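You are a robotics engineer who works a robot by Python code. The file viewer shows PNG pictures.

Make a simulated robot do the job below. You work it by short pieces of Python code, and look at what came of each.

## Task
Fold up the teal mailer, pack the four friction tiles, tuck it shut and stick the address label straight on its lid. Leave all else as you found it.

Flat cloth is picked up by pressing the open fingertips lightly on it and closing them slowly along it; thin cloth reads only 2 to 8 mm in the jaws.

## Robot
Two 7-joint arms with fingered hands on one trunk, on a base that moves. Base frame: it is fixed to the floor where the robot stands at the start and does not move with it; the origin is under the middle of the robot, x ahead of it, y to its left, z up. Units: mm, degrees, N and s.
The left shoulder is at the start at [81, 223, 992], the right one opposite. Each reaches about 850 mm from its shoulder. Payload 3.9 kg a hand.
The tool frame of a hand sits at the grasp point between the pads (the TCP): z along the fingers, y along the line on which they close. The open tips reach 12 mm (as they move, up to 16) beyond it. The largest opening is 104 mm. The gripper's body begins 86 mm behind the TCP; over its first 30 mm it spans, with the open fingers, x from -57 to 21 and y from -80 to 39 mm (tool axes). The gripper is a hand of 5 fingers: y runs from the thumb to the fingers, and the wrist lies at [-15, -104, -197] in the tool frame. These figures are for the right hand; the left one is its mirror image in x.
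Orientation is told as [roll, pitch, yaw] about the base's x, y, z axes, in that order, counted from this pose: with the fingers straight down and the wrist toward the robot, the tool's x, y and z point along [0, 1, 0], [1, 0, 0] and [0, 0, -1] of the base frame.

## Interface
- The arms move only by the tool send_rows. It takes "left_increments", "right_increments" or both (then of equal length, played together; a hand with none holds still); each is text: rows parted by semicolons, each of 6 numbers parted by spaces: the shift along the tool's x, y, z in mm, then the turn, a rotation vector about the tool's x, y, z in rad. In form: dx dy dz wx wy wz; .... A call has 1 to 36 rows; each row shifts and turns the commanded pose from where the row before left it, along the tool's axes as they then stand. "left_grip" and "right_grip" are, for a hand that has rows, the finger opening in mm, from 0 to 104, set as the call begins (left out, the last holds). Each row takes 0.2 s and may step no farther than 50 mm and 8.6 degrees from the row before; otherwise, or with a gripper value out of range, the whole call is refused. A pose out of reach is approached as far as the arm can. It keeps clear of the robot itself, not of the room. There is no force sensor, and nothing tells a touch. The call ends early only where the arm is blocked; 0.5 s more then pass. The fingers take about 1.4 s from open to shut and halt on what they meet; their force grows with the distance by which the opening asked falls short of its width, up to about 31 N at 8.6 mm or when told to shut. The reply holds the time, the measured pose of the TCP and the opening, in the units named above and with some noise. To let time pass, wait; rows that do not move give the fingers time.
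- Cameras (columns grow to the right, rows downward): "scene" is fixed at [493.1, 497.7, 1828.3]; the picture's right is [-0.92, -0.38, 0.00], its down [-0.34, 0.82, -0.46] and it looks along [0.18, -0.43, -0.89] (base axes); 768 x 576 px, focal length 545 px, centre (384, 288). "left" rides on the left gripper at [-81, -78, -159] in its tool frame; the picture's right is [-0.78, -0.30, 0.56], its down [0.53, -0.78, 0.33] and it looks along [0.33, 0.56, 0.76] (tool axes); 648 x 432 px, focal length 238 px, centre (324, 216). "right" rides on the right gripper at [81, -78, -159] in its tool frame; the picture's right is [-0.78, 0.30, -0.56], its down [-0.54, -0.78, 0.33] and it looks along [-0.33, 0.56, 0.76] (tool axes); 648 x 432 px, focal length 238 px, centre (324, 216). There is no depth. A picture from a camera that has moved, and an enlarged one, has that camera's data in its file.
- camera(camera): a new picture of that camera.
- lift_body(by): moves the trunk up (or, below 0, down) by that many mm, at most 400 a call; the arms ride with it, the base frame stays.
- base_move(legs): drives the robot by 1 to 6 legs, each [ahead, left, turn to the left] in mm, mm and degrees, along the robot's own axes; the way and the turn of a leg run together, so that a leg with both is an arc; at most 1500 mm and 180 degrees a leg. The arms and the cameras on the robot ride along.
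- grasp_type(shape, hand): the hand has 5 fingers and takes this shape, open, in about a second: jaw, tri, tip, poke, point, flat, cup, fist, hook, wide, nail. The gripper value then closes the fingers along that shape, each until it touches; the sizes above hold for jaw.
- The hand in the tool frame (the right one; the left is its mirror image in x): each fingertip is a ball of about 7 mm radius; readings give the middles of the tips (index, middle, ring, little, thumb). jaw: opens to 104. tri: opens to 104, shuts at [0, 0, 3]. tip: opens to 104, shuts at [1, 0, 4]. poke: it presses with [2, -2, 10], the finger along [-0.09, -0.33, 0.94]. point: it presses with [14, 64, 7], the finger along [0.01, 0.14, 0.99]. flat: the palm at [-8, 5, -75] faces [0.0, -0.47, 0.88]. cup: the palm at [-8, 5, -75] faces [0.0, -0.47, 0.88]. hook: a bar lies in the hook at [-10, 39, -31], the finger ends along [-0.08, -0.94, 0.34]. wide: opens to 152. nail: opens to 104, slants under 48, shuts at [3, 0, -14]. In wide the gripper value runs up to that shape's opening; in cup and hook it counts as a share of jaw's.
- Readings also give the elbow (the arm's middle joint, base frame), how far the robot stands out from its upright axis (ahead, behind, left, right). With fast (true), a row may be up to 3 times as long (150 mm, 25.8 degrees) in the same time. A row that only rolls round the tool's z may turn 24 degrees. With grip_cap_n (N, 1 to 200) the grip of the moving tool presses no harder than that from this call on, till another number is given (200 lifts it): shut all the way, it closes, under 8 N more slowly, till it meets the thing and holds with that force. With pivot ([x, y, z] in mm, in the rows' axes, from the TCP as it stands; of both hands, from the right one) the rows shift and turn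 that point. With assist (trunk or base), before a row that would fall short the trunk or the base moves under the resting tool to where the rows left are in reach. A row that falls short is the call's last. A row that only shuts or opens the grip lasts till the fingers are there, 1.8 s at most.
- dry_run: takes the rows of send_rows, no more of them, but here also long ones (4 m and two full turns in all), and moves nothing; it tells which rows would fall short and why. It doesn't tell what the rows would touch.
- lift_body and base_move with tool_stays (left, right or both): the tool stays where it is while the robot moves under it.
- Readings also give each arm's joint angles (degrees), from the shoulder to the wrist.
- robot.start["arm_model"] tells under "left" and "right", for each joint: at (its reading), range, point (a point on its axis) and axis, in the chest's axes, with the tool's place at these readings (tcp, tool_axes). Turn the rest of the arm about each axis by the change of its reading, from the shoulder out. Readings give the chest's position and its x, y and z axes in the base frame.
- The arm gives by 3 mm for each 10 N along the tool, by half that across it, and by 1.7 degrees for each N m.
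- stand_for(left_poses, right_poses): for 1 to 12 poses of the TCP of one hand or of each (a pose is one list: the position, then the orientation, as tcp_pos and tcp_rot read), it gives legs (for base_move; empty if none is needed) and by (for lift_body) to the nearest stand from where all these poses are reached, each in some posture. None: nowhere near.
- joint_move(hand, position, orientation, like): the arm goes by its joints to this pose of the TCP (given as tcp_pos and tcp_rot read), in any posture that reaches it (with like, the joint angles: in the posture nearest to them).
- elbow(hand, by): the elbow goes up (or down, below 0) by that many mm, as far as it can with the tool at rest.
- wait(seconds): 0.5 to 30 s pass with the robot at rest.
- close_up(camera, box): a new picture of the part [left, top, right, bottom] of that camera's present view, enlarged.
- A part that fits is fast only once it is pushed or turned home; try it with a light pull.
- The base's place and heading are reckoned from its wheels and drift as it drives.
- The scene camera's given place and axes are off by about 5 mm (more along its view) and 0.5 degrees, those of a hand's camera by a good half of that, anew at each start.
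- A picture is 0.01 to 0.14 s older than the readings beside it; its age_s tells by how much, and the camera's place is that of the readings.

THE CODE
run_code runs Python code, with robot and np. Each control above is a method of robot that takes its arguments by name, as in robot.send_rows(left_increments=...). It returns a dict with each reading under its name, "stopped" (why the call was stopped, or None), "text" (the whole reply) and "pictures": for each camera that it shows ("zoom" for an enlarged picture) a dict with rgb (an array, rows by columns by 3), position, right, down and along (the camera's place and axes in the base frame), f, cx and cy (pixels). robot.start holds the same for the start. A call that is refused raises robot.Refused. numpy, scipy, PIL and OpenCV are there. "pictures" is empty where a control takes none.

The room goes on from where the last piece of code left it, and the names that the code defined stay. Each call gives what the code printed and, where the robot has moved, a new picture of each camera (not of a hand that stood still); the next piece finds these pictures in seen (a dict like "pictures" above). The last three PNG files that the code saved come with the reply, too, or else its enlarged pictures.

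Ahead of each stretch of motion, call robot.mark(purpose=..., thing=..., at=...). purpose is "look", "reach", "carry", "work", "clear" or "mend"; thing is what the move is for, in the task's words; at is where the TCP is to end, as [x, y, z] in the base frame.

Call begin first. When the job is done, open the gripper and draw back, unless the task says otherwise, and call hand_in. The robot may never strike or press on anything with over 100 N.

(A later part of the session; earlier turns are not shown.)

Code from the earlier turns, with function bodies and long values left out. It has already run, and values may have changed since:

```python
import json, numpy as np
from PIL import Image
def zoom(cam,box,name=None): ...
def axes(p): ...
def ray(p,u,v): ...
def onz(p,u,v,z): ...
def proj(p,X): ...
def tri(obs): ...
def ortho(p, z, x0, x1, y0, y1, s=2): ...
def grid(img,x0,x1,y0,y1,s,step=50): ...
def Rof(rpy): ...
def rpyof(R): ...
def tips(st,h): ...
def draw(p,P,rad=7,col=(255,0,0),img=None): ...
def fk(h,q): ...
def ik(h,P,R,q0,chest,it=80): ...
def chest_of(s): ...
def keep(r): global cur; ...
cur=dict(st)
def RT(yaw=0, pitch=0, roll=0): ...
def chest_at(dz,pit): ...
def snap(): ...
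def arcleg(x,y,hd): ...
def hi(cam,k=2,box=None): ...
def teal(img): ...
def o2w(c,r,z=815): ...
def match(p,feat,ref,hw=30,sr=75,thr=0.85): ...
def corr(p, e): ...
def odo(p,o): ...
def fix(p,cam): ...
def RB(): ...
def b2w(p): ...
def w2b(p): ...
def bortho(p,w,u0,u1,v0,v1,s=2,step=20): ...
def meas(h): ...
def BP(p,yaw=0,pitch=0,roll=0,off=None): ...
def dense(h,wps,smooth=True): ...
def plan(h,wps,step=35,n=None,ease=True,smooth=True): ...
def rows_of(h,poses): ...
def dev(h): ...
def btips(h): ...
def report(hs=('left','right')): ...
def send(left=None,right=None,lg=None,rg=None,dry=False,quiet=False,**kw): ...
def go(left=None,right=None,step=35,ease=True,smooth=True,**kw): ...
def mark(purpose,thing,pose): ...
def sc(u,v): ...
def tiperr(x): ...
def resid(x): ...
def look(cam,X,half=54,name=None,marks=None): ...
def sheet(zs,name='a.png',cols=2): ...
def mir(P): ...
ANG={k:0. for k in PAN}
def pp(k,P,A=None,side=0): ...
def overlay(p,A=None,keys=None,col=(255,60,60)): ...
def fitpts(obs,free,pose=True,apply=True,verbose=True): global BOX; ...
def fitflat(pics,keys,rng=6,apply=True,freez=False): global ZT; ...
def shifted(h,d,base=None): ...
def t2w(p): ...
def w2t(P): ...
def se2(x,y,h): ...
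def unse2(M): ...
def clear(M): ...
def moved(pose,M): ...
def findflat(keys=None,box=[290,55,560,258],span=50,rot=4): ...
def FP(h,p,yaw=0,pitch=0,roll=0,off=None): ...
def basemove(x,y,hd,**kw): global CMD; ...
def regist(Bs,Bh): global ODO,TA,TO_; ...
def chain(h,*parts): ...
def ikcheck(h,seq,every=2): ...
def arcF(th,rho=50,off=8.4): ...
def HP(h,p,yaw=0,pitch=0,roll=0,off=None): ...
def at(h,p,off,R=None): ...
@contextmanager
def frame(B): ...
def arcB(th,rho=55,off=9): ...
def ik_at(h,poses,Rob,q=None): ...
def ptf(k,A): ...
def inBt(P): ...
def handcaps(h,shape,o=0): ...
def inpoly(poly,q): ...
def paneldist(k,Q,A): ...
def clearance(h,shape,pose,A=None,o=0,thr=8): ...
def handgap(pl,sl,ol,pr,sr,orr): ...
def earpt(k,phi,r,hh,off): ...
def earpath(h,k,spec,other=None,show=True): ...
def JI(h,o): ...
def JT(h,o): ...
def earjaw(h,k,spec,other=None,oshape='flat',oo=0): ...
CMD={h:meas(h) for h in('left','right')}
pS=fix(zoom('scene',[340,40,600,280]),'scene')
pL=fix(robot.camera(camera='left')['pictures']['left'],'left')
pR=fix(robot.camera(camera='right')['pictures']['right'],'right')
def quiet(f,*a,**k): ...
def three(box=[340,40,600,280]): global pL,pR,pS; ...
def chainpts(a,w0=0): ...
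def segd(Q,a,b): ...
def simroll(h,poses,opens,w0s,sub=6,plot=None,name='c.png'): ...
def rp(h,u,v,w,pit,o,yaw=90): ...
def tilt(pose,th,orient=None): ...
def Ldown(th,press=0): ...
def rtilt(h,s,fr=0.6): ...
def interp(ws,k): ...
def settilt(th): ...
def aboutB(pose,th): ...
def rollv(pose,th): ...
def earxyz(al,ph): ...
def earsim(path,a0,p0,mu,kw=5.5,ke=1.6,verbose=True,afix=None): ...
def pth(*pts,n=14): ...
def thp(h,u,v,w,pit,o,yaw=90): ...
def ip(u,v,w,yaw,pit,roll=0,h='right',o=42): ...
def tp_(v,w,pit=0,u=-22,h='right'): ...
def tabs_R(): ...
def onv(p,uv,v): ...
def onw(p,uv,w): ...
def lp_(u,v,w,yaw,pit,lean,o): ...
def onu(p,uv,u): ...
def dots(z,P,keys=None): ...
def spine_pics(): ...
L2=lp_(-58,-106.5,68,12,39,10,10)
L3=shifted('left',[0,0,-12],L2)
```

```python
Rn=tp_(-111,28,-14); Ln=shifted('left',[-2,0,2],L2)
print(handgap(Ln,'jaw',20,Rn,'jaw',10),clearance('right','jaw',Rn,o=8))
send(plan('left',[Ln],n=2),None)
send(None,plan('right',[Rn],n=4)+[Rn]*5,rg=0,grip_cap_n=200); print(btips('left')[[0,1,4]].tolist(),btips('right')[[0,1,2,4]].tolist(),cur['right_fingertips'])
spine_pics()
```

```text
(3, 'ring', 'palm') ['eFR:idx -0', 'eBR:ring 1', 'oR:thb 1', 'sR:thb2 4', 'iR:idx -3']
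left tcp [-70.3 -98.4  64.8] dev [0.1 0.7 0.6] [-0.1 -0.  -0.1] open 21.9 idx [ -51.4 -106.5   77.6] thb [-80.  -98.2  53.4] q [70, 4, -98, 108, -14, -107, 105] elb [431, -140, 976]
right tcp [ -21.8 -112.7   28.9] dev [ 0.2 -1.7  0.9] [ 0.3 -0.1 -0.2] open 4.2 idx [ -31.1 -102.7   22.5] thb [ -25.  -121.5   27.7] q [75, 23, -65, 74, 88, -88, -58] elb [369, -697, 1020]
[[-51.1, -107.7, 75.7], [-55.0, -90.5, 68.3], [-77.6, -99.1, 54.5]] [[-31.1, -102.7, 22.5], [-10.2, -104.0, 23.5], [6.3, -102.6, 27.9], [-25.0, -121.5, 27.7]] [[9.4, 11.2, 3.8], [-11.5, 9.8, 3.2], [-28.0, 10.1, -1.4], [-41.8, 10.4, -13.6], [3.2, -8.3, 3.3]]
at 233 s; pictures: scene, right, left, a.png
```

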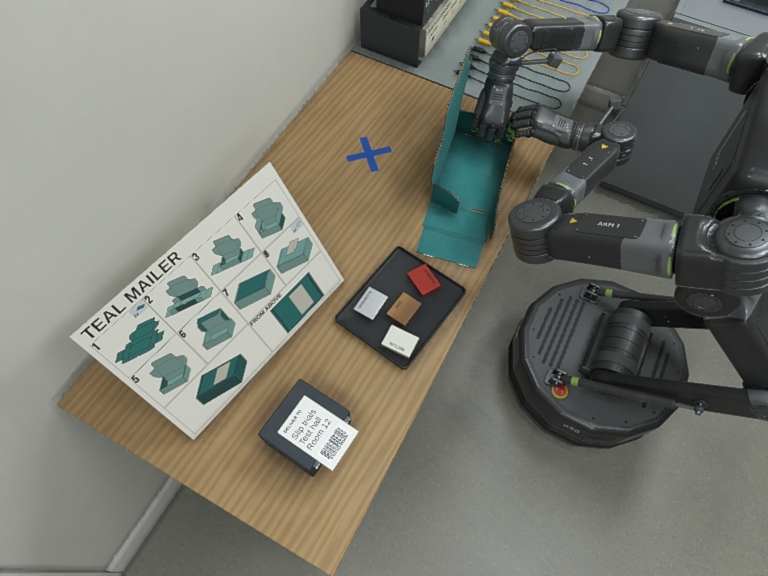

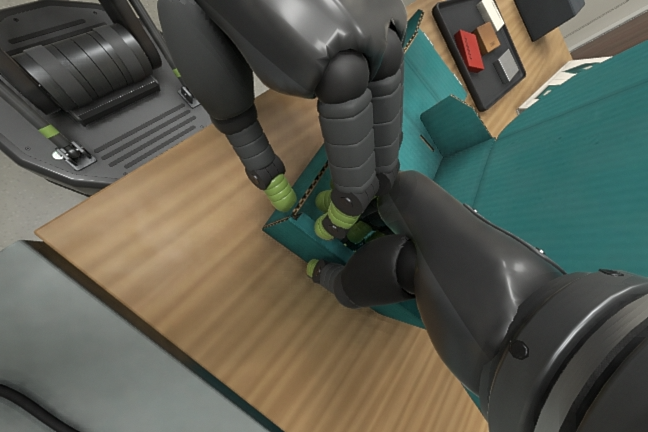

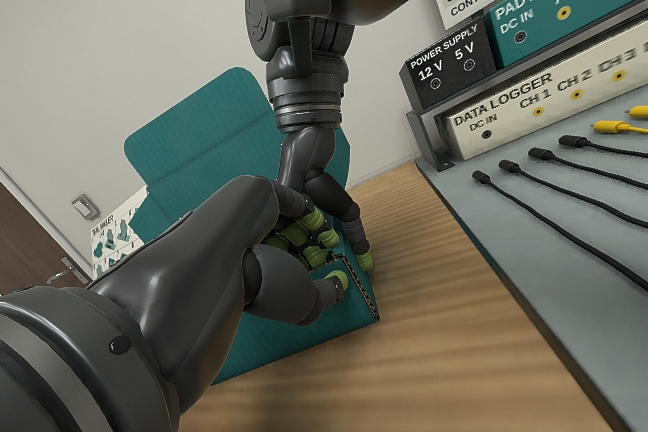

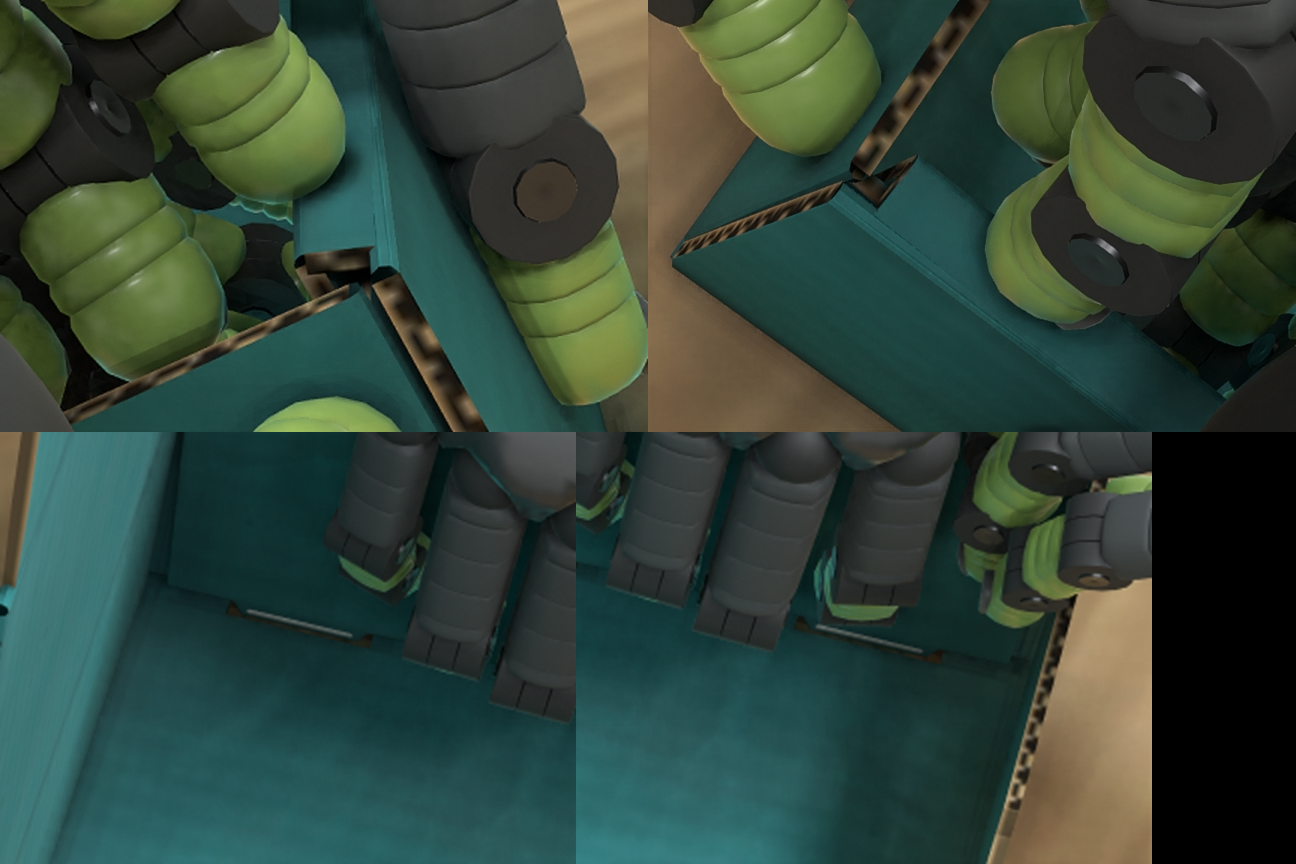

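```python
L3=shifted('left',[-2,0,-11],L2)
send(plan('left',[L3],n=4)+[L3],None); print(btips('left')[[0,1,4]].tolist(),btips('right')[[0,1,4]].tolist())
spine_pics()
```

```text
left tcp [-72.8 -99.7  61.7] dev [-2.5 -0.6 10.5] [-1.  -1.3 -0.1] open 20.5 idx [ -53.1 -107.8   76.5] thb [ -79.8 -100.3   54.6] q [69, 4, -99, 108, -16, -107, 106] elb [428, -138, 971]
[[-53.1, -107.8, 76.5], [-59.0, -91.5, 65.8], [-79.8, -100.3, 54.6]] [[-28.0, -104.4, 20.1], [-11.0, -104.6, 21.0], [-24.7, -121.2, 26.0]]
at 234 s; pictures: scene, left, a.png
```

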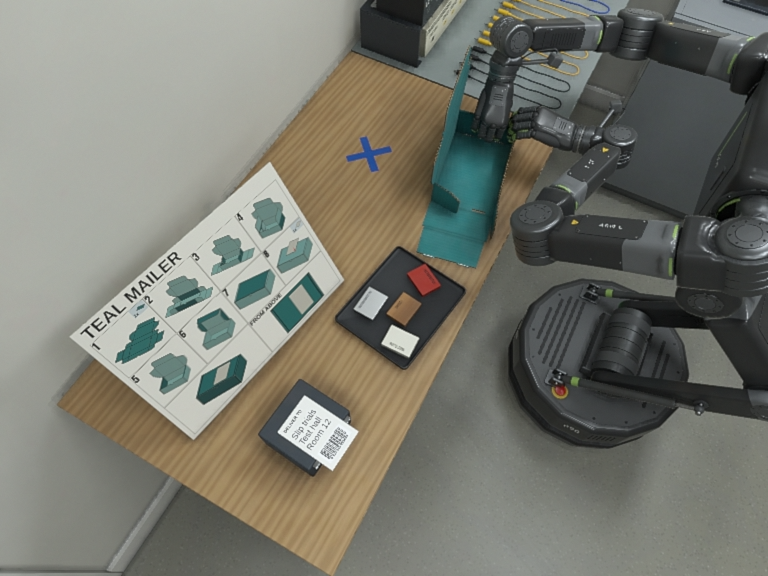

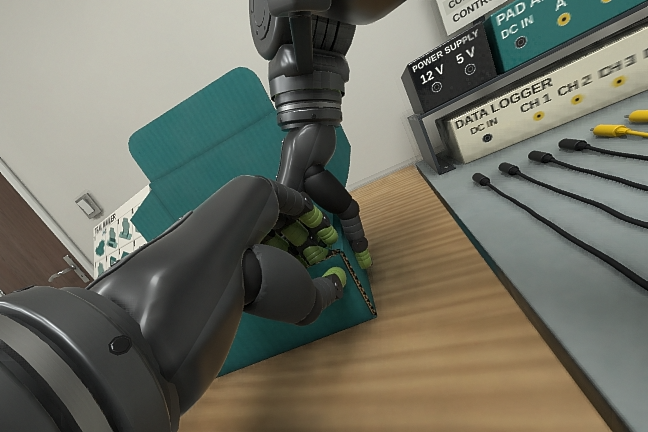

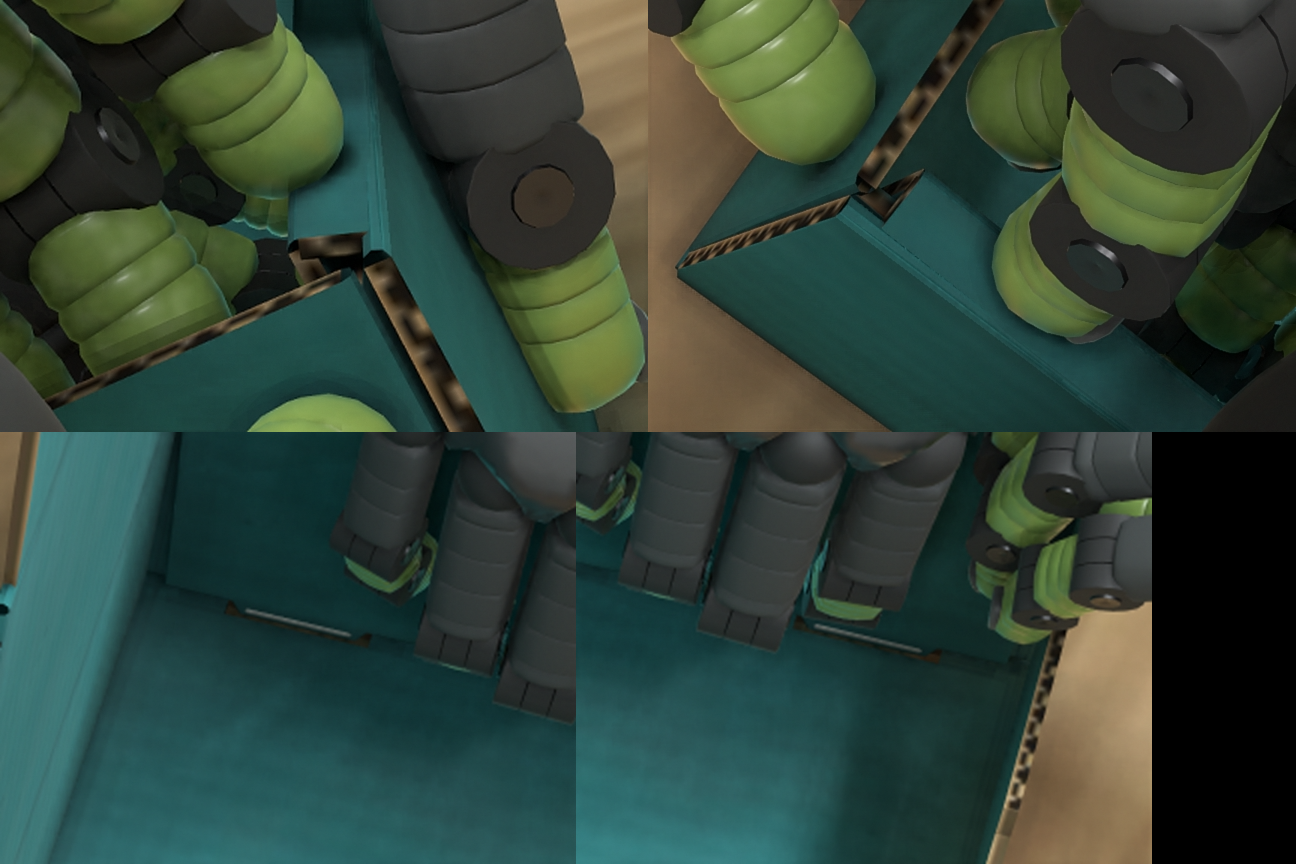

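```python
send(None,[tp_(-111,27,-8)]*3,rg=24); print(btips('left')[[0,1,4]].tolist(),btips('right')[[0,1,4]].tolist()); report()
spine_pics()
```

```text
right tcp [ -23.5 -112.3   26. ] dev [-1.5 -1.3 -1. ] [-0.2 -0.2 -0.2] open 25.4 idx [-29.4 -94.2  19.4] thb [ -24.3 -132.6   26.8] q [73, 24, -63, 73, 91, -87, -62] elb [364, -701, 1011]
[[-52.8, -108.4, 76.7], [-58.9, -91.8, 65.5], [-79.7, -100.5, 54.3]] [[-29.4, -94.2, 19.4], [-12.7, -94.3, 19.5], [-24.3, -132.6, 26.8]]
left tcp [-72.8 -99.9  61.4] dev [-2.4 -0.8 10.2] [-1.1 -1.4 -0.1] open 20.3 idx [ -52.8 -108.4   76.7] thb [ -79.7 -100.5   54.3] q [69, 4, -99, 108, -16, -107, 106] elb [430, -142, 973]
right tcp [ -23.5 -112.3   26. ] dev [-1.5 -1.3 -1. ] [-0.2 -0.2 -0.2] open 25.4 idx [-29.4 -94.2  19.4] thb [ -24.3 -132.6   26.8] q [73, 24, -63, 73, 91, -87, -62] elb [364, -701, 1011]
at 236 s; pictures: scene, right, a.png
```

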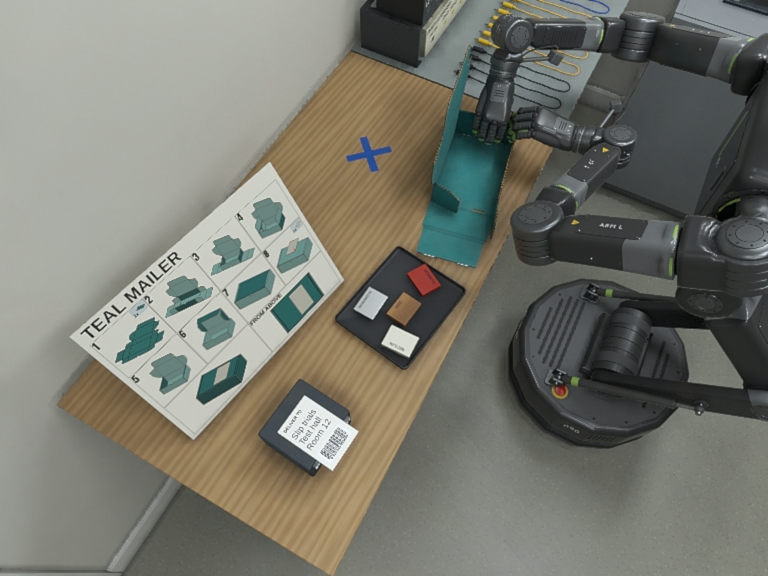

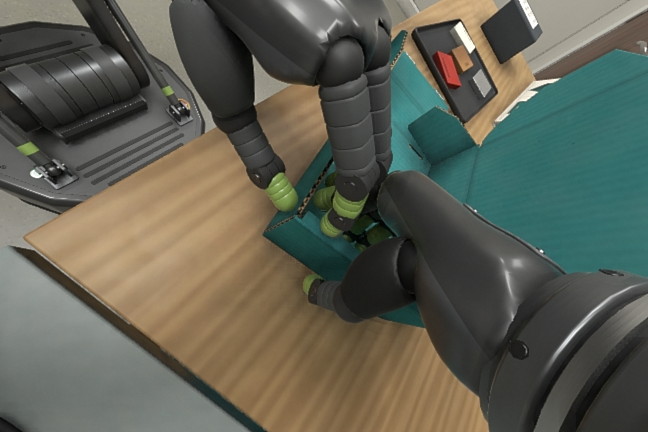

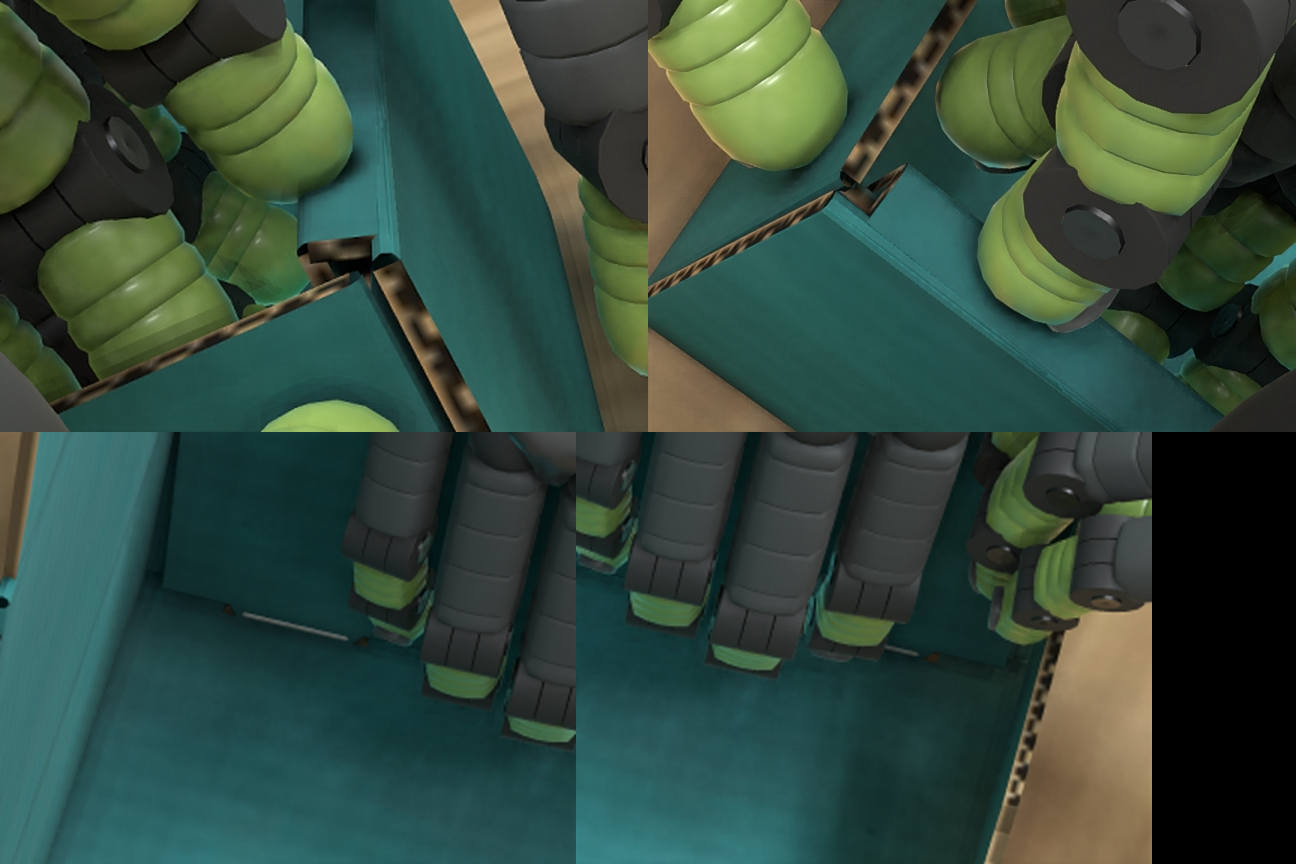

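```python
Lo=shifted('left',[-14,10,22],L2)
mark('clear','teal mailer, right side wall',Lo)
send(plan('left',[shifted('left',[-3,0,4],L2),Lo],n=5),None,lg=48); report()
spine_pics()
```

```text
left tcp [-82.  -87.8  83.7] dev [ 0.4  1.3 -0.5] [-0.   0.1 -0.1] open 50.7 idx [-56.4 -96.4 102. ] thb [-104.3  -87.6   61. ] q [71, 5, -97, 113, -13, -111, 103] elb [435, -137, 985]
left tcp [-82.  -87.8  83.7] dev [ 0.4  1.3 -0.5] [-0.   0.1 -0.1] open 50.7 idx [-56.4 -96.4 102. ] thb [-104.3  -87.6   61. ] q [71, 5, -97, 113, -13, -111, 103] elb [435, -137, 985]
right tcp [ -23.  -112.9   25.6] dev [-1.  -1.9 -1.4] [-0.1 -0.1  0.2] open 25.4 idx [-29.1 -94.8  19.1] thb [ -23.6 -133.2   26.4] q [73, 24, -62, 73, 91, -87, -62] elb [364, -701, 1011]
at 237 s; pictures: scene, left, a.png
```

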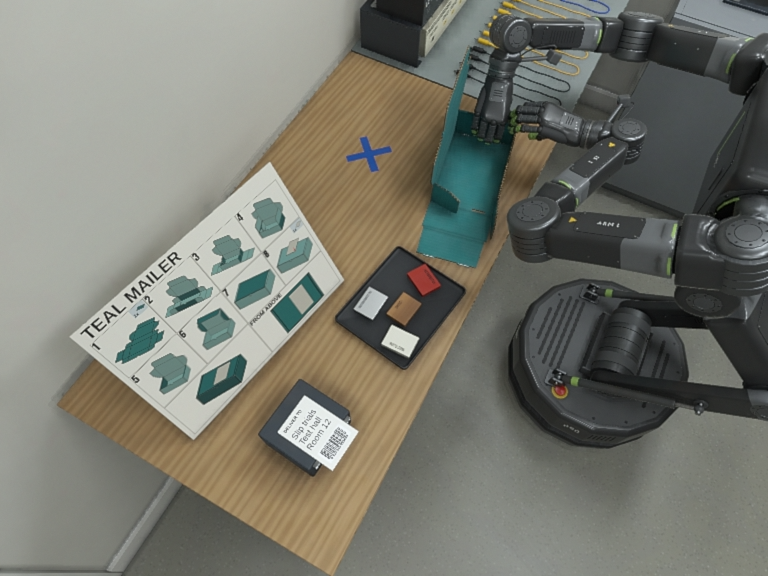

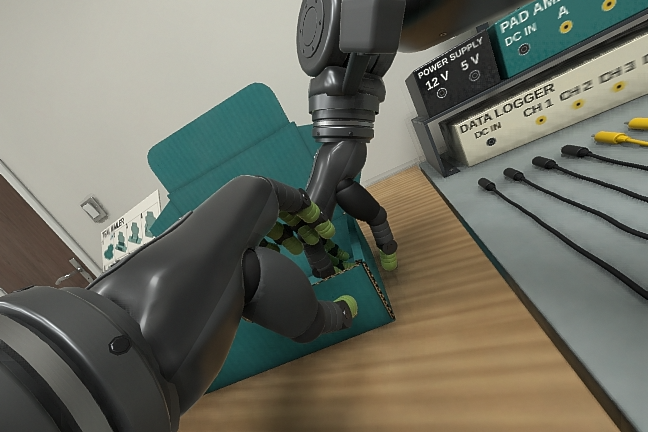

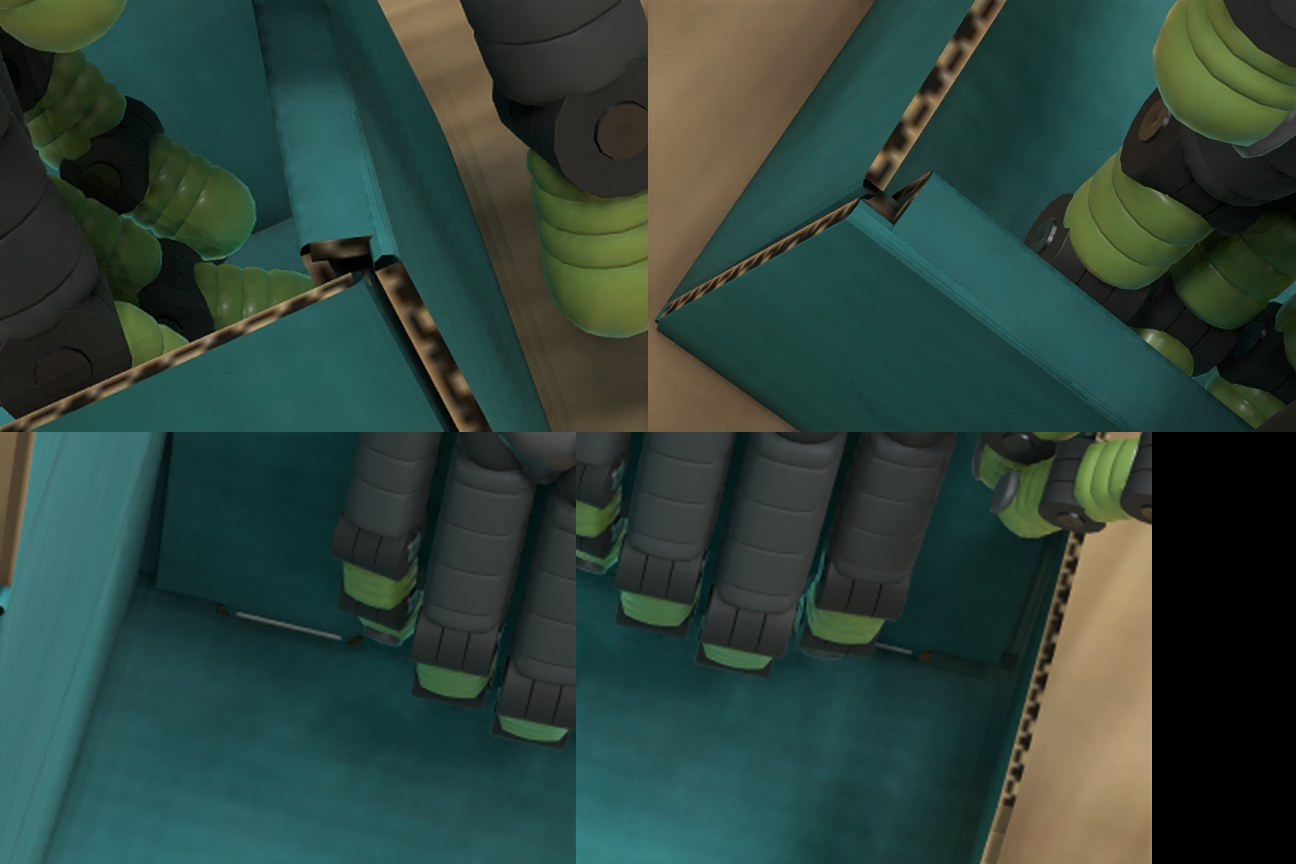

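```python
ANG.update(oR=89,sR=71,iR=109,F=89,B=90,eBL=72)
three()
pS2=pS; Image.fromarray(pS['rgb']).save('b.png'); sheet([pL,pR])
```

```text
at 237 s; pictures: b.png, a.png
```

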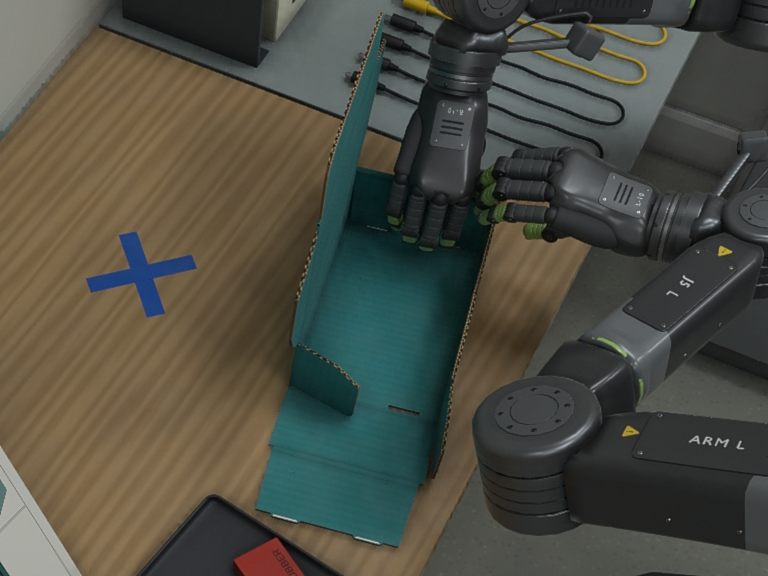

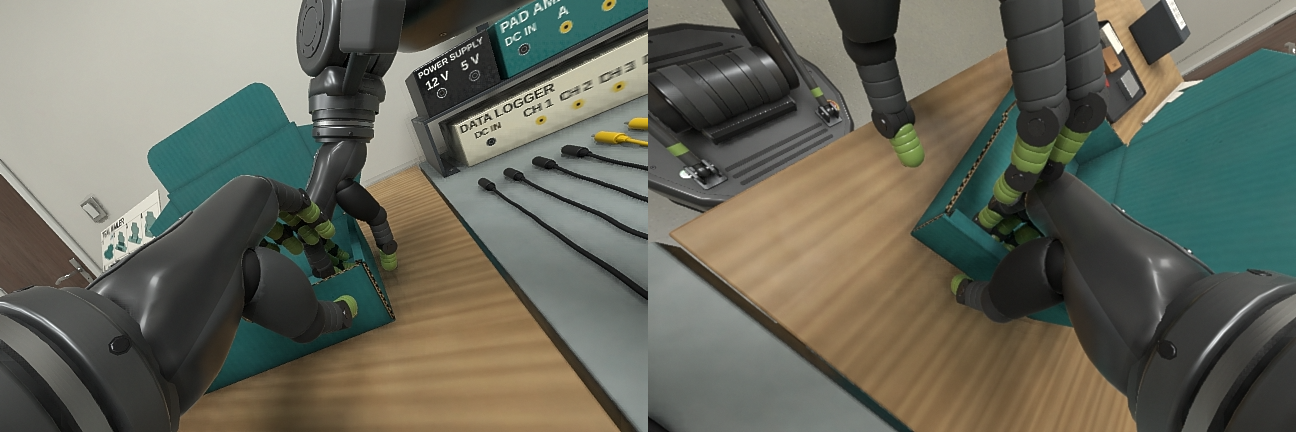

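```python
obs=[(pS,(255,510),'iL',(66,251.6),1),(pS,(398,546),'iL',(-66,251.6),1),(pS,(404,410),'base',(-37.75,106.7),1),(pS,(377,229),'base',(37.75,-105),1),(pS,(358,386),'eBL',(120.5,177),0),
(pL,(393,321),'base',(-71.3,-113),-1),(pL,(360,262),'F',(-138.3,-110),0),(pR,(912-648,233),'base',(-71.3,-113),-1),(pR,(947-648,213),'F',(-138.3,-110),0)]
fitpts(obs,['eBL'])
z1=look('scene',b2w([38,252,2]),half=16); z2=look('scene',b2w([-38,107,2]),half=16); z3=look('scene',b2w([38,-105,3]),half=16)
br=lambda z,g: np.clip(z['rgb'].astype(float)*g,0,255).astype(np.uint8)
sheet([br(z1,1.3),br(z2,1.6),br(z3,2.4),overlay(pS)],cols=2); report()
```

```text
{'eBL': np.float64(74.2)} box [ 606.7 -358.8    4.7] shift [11.6 -2.8 -4.8] res [-0.4, -1.0, 0.5, 1.2, -0.4, 0.8, -0.1, 0.1, 0.2, 0.1, 2.4, -0.2, 0.5, 1.3, 0.6, 1.0, 1.2, -1.4]
left tcp [-85.7 -90.6  83.7] dev [ 0.2  1.3 -0.5] [-0.   0.1 -0.1] open 50.7 idx [-59.5 -97.1 102. ] thb [-108.   -92.2   61. ] q [71, 5, -97, 113, -13, -111, 103] elb [435, -137, 985]
right tcp [ -24.9 -110.7   25.6] dev [-0.9 -2.  -1.4] [-0.1 -0.1  0.2] open 25.4 idx [-32.4 -93.2  19.1] thb [ -23.8 -131.    26.4] q [73, 24, -62, 73, 91, -87, -62] elb [364, -701, 1011]
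at 237 s; pictures: a.png
```

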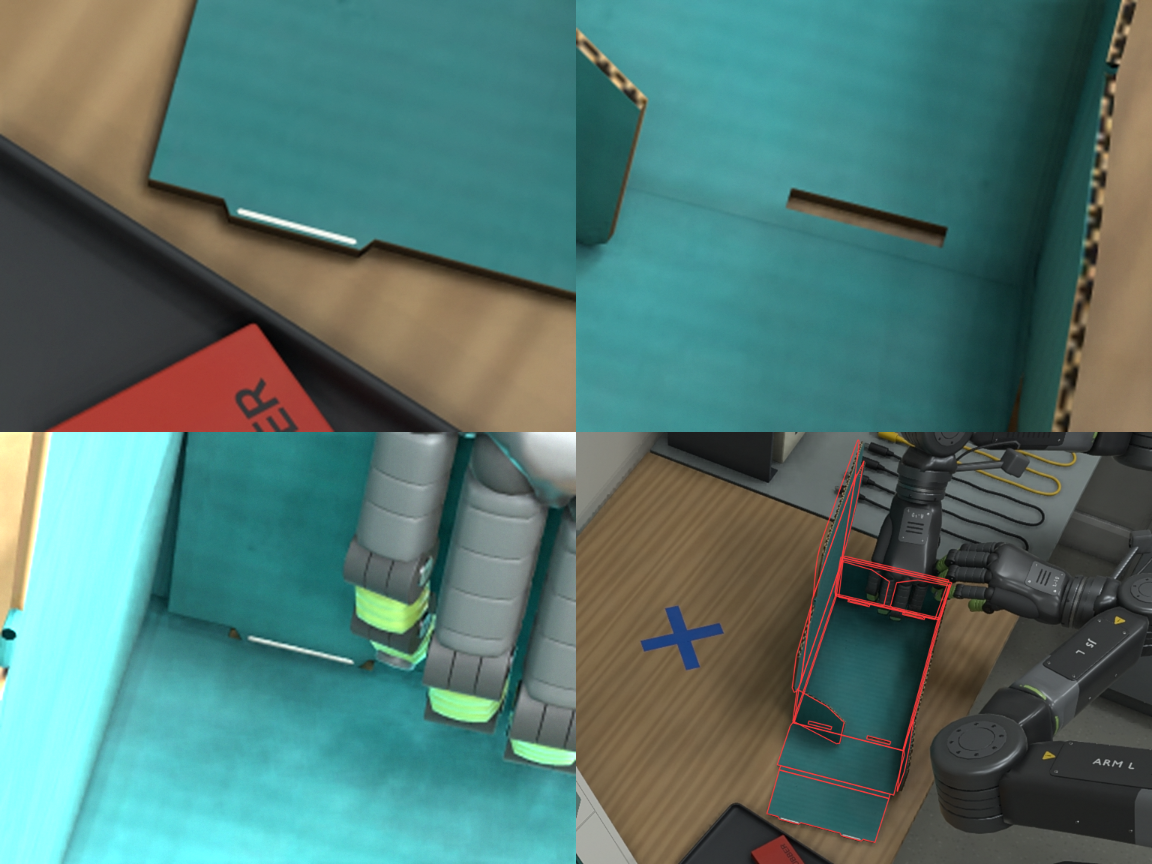

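```python
Rh=rp('right',-20,-107.5,86,22,25)
Lin=HP('left',[-12,-84,20],72,35,0,off=JI('left',0))
R=[CMD['right']]*2+plan('right',[HP('right',[-22,-110,58],90,0),HP('right',[-19,-117,80],90,12),Rh],n=10)
Lq=plan('left',[HP('left',[-78,-45,100],25,30),HP('left',[-35,-20,92],55,28),HP('left',[-14,-58,48],70,33),Lin],n=16)
R+=[R[-1]]*4
for i,(p,q) in enumerate(zip(Lq,R)): print(w2b(p[0]).round(),clearance('left','jaw',p,o=max(0,48-12*i),thr=8),'|',w2b(q[0]).round(),clearance('right','jaw',q,o=25,thr=4),handgap(p,'jaw',max(0,48-12*i),q,'jaw',25))
Lpu=HP('left',[-12,-99,20],72,35,0,off=JI('left',0)); print(clearance('left','jaw',Lpu,o=0,thr=10),handgap(Lpu,'jaw',0,shifted('right',[0,0,-9],Rh),'jaw',25))
send(Lq,R,dry=True);
```

```text
[-85. -83.  88.] [] | [ -24. -109.   27.] [] (6, 'mid', 'palm')
[-84. -74.  92.] [] | [ -24. -109.   27.] [] (10, 'mid', 'palm')
[-83. -64.  95.] [] | [ -24. -109.   37.] [] (13, 'idx', 'palm')
[-81. -56.  98.] [] | [ -23. -109.   47.] [] (22, 'idx', 'palm')
[-79. -48. 100.] [] | [ -22. -110.   56.] [] (31, 'idx', 'palm')
[-76. -41. 100.] [] | [ -21. -111.   64.] [] (36, 'idx', 'idx')
[-70. -34.  99.] [] | [ -21. -113.   73.] [] (39, 'idx', 'idx')
[-61. -28.  98.] [] | [ -20. -116.   79.] [] (43, 'idx', 'idx')
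[-51. -23.  96.] [] | [ -18. -118.   81.] [] (47, 'idx', 'idx')
[-42. -20.  94.] [] | [ -17. -121.   82.] [] (51, 'idx', 'idx')
[-34. -20.  91.] [] | [ -16. -124.   82.] [] (54, 'idx', 'idx')
[-26. -29.  82.] [] | [ -14. -127.   82.] [] (50, 'idx', 'idx')
[-20. -42.  67.] [] | [ -14. -127.   82.] [] (38, 'idx', 'idx')
[-15. -55.  52.] [] | [ -14. -127.   82.] [] (27, 'idx', 'idx')
[-11. -65.  37.] [] | [ -14. -127.   82.] [] (20, 'idx', 'idx')
[ -9. -75.  19.] ['base:thb 1', 'table:thb 4'] | [ -14. -127.   82.] [] (22, 'idx2', 'idx')
['base:thb 1', 'F:wrist 9', 'eFR:idx 2', 'eBR:mid 7', 'oR:idx 5', 'sR:idx2 7', 'iR:idx -1', 'table:thb 4'] (4, 'idx2', 'idx')
every row is in reach
left fingertips at the last pose, as now bent (base frame): [[610.0, -461.0, 855.0], [627.0, -458.0, 857.0], [640.0, -447.0, 859.0], [652.0, -436.0, 870.0], [595.0, -411.0, 819.0]]
right fingertips at the last pose, as now bent (base frame): [[595.0, -470.0, 907.0], [612.0, -469.0, 907.0], [628.0, -469.0, 910.0], [643.0, -470.0, 922.0], [604.0, -506.0, 893.0]]
at 237 s; pictures: scene
```

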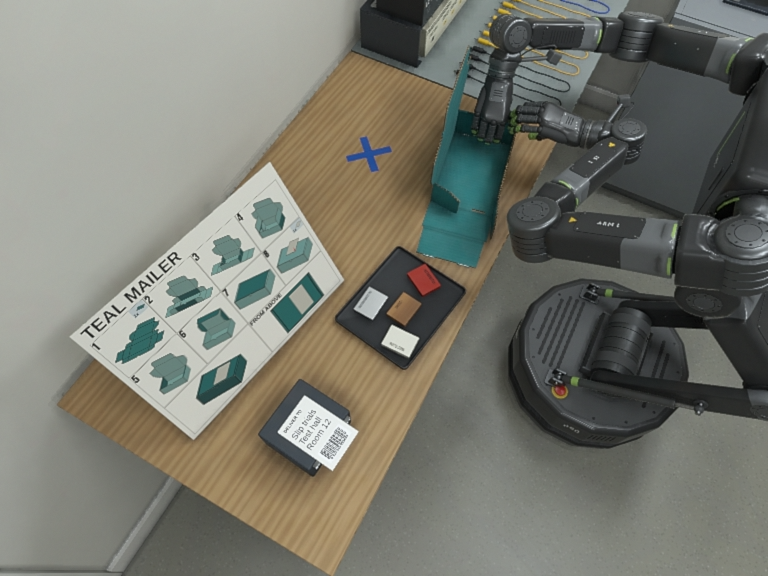

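```python
Lq=plan('left',[HP('left',[-78,-45,100],25,30),HP('left',[-35,-20,92],55,28),HP('left',[-14,-48,50],70,33)],n=14)
mark('reach','teal mailer, top of the right side wall',Rh)
send(Lq,R[:14],lg=0); print(cur['left_fingertips']); print(btips('right'))
z1=look('left',b2w([-38,-105,3]),half=27); z2=look('right',b2w([-45,-108,72]),half=72); z3=look('scene',b2w([38,-105,3]),half=16); z4=look('left',b2w([-45,-108,72]),half=54)
T=tips(cur,'right')[:3]
sheet([br(z1,1.8),dots(z2,T,['oR','sR','iR']),br(z3,2.2),dots(z4,T,['oR','sR','iR'])],cols=2)
```

```text
left tcp [-13.5 -46.6  50.1] dev [0.5 1.4 0.1] [-0.2  0.1  0. ] open 0.1 idx [-18.9 -55.7  48.2] thb [-14.2 -48.3  51.1] q [85, 38, -101, 102, 21, -8, 59] elb [416, 49, 1066]
right tcp [ -14.9 -128.9   82.3] dev [-0.9 -1.8 -0.1] [-0.2 -0.1 -0.1] open 25.4 idx [ -20.8 -110.    85.7] thb [ -15.6 -146.8   72.8] q [67, 28, -46, 65, 111, -87, -72] elb [341, -724, 989]
[[-8.2, 4.5, 5.3], [7.8, 1.9, 3.5], [27.2, 2.7, 1.4], [42.6, 4.6, -11.6], [-1.3, 1.6, -0.1]]
[[ -20.8 -110.    85.7]
 [  -4.1 -110.    85.7]
 [  12.5 -111.5   89.5]
 [  26.9 -113.3  101.2]
 [ -15.6 -146.8   72.8]]
at 241 s; pictures: scene, right, left, a.png
```

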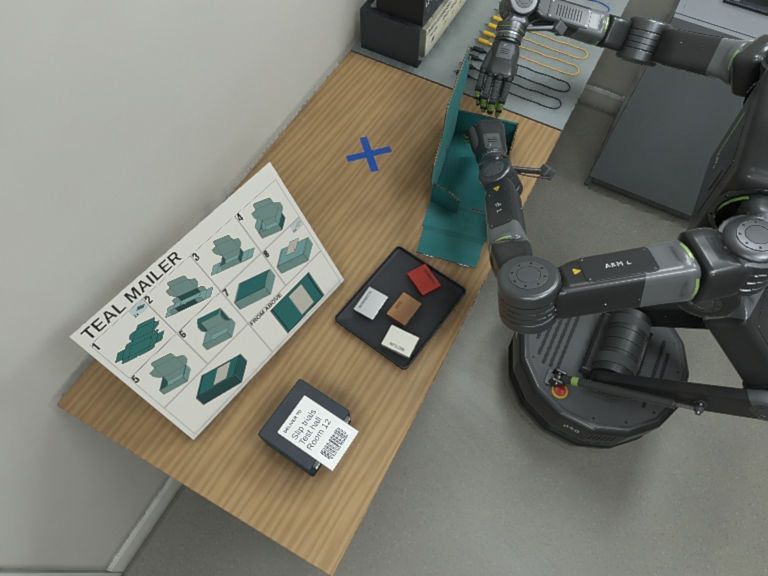

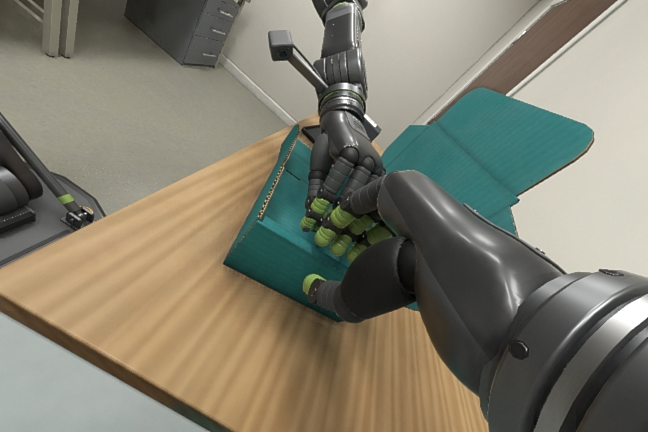

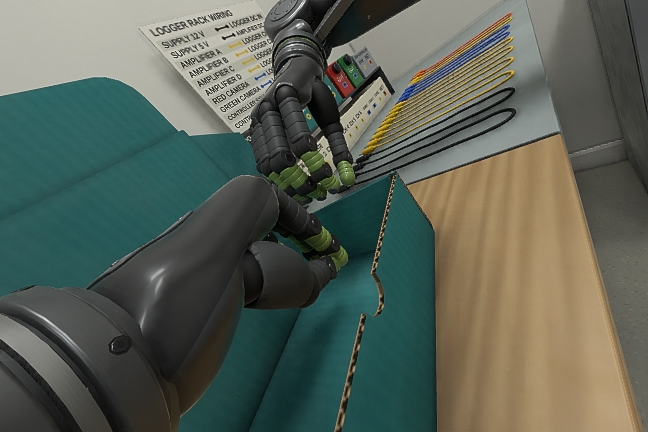

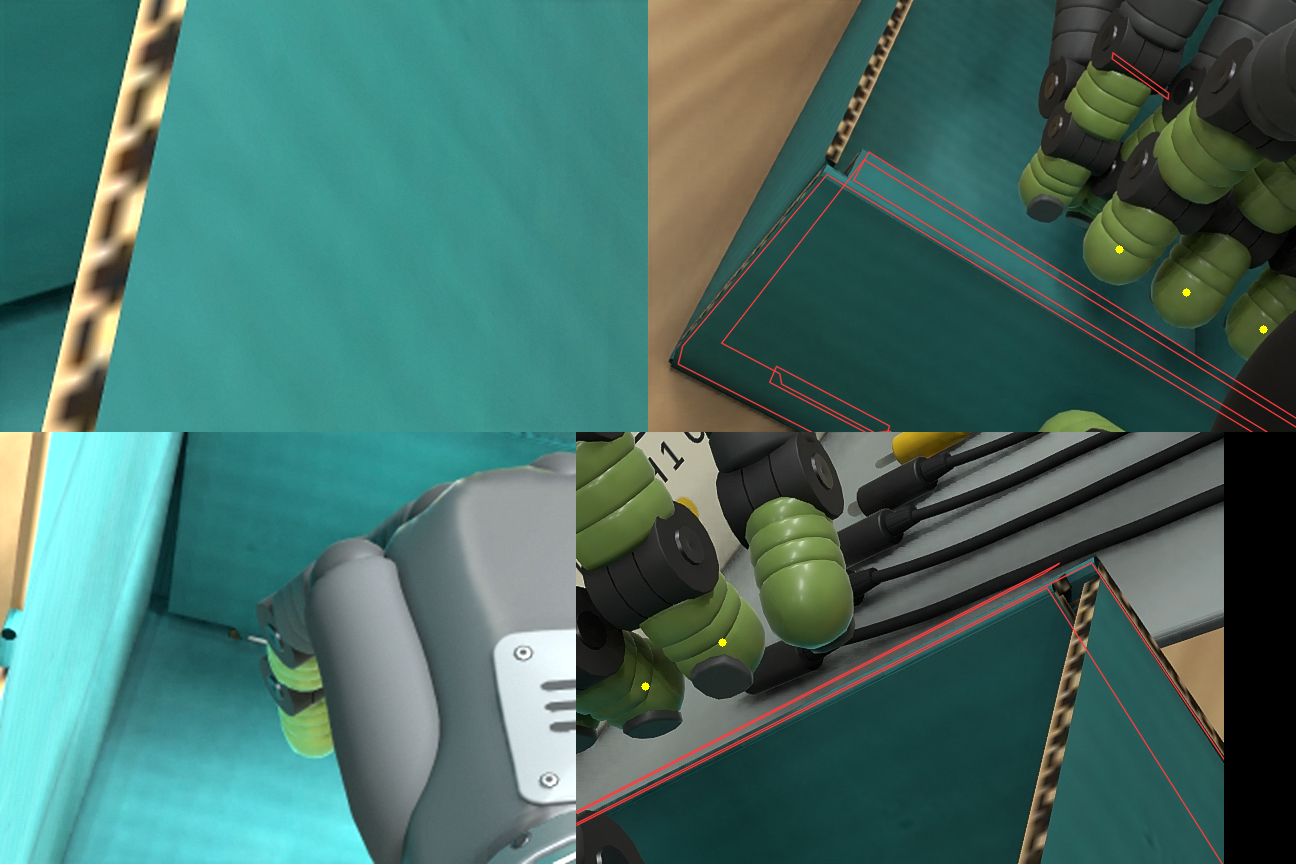

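```python
zb=look('right',b2w([-68,-110,70]),half=27); zb2=look('left',b2w([-66,-108,70]),half=27)
Rp1=rp('right',-20,-105.5,79,22,25); Rp2=rp('right',-20,-105.5,62,22,25)
mark('work','teal mailer, top of the right side wall',Rp2)
send(plan('left',[Lin],n=6),interp([CMD['right'],Rp1,Rp2],[2,4])+[Rp2]); print(btips('right')); print(btips('left'))
za=look('right',b2w([-68,-110,70]),half=27); za2=look('left',b2w([-66,-108,70]),half=27)
sheet([zb,zb2,za,za2],cols=2)
```

```text
left tcp [ -7.3 -74.7  18.1] dev [ 1.5 -0.2 -1.2] [-0.2  0.1  0. ] open 0.1 idx [-12.2 -81.8  16.9] thb [ -4.6 -75.4  20.5] q [78, 33, -98, 94, 18, -4, 56] elb [426, 24, 1032]
right tcp [ -15.  -127.8   53.3] dev [-1.  -2.7 -5.1] [-0.1  0.  -0. ] open 23.5 idx [ -21.  -108.9   56.7] thb [ -15.7 -145.7   43.8] q [65, 28, -47, 64, 111, -86, -76] elb [336, -728, 981]
[[ -21.  -108.9   56.7]
 [  -4.3 -108.9   56.7]
 [  12.3 -110.4   60.5]
 [  26.8 -112.2   72.2]
 [ -15.7 -145.7   43.8]]
[[-12.2 -81.8  16.9]
 [  5.7 -73.9  16.9]
 [ 19.5 -69.2  18.4]
 [ 32.4 -58.7  30.1]
 [ -4.6 -75.4  20.5]]
at 245 s; pictures: scene, right, left, a.png
```

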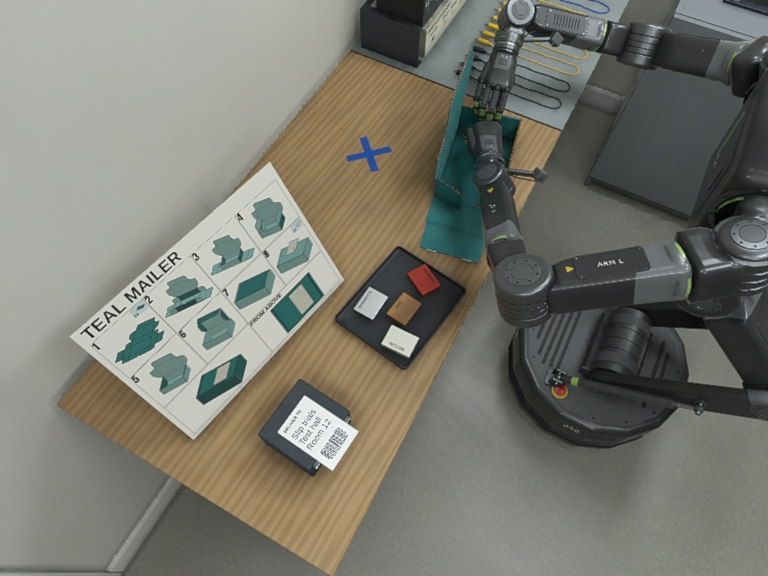

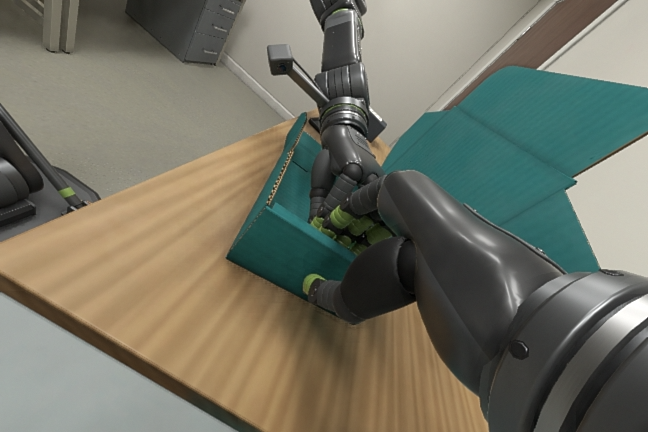

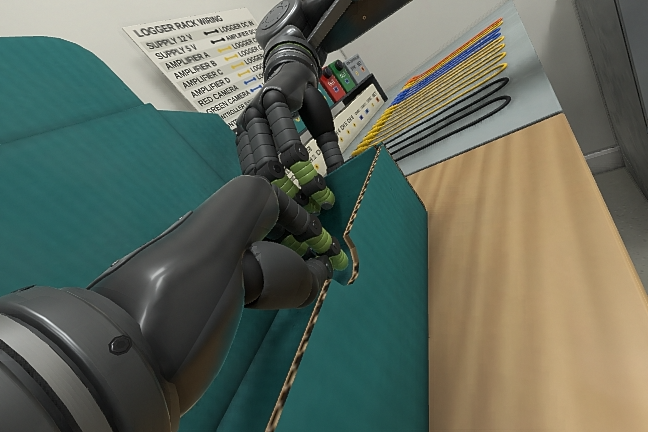

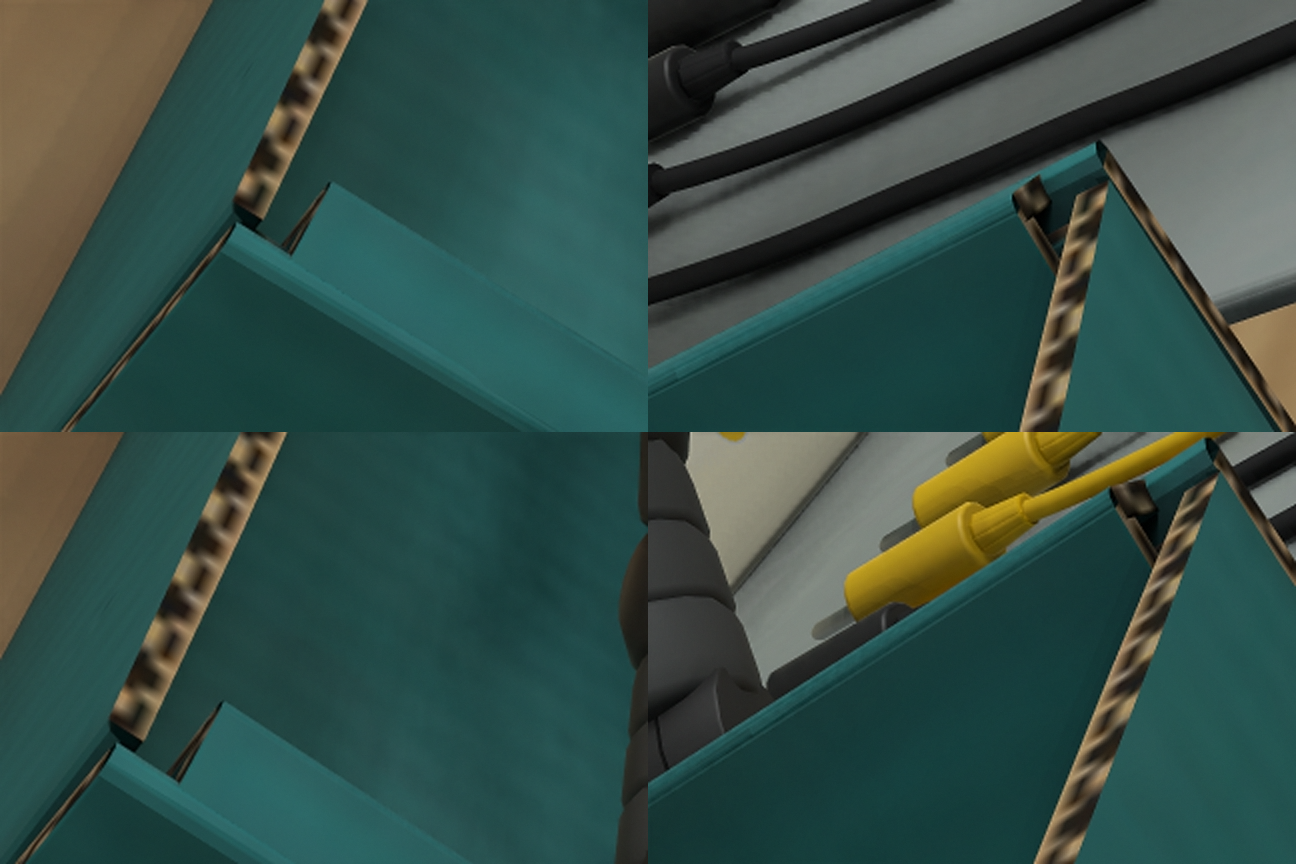

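```python
three(); Image.fromarray(pS['rgb']).save('b.png'); sheet([pL,pR])
```

```text
at 245 s; pictures: b.png, a.png
```

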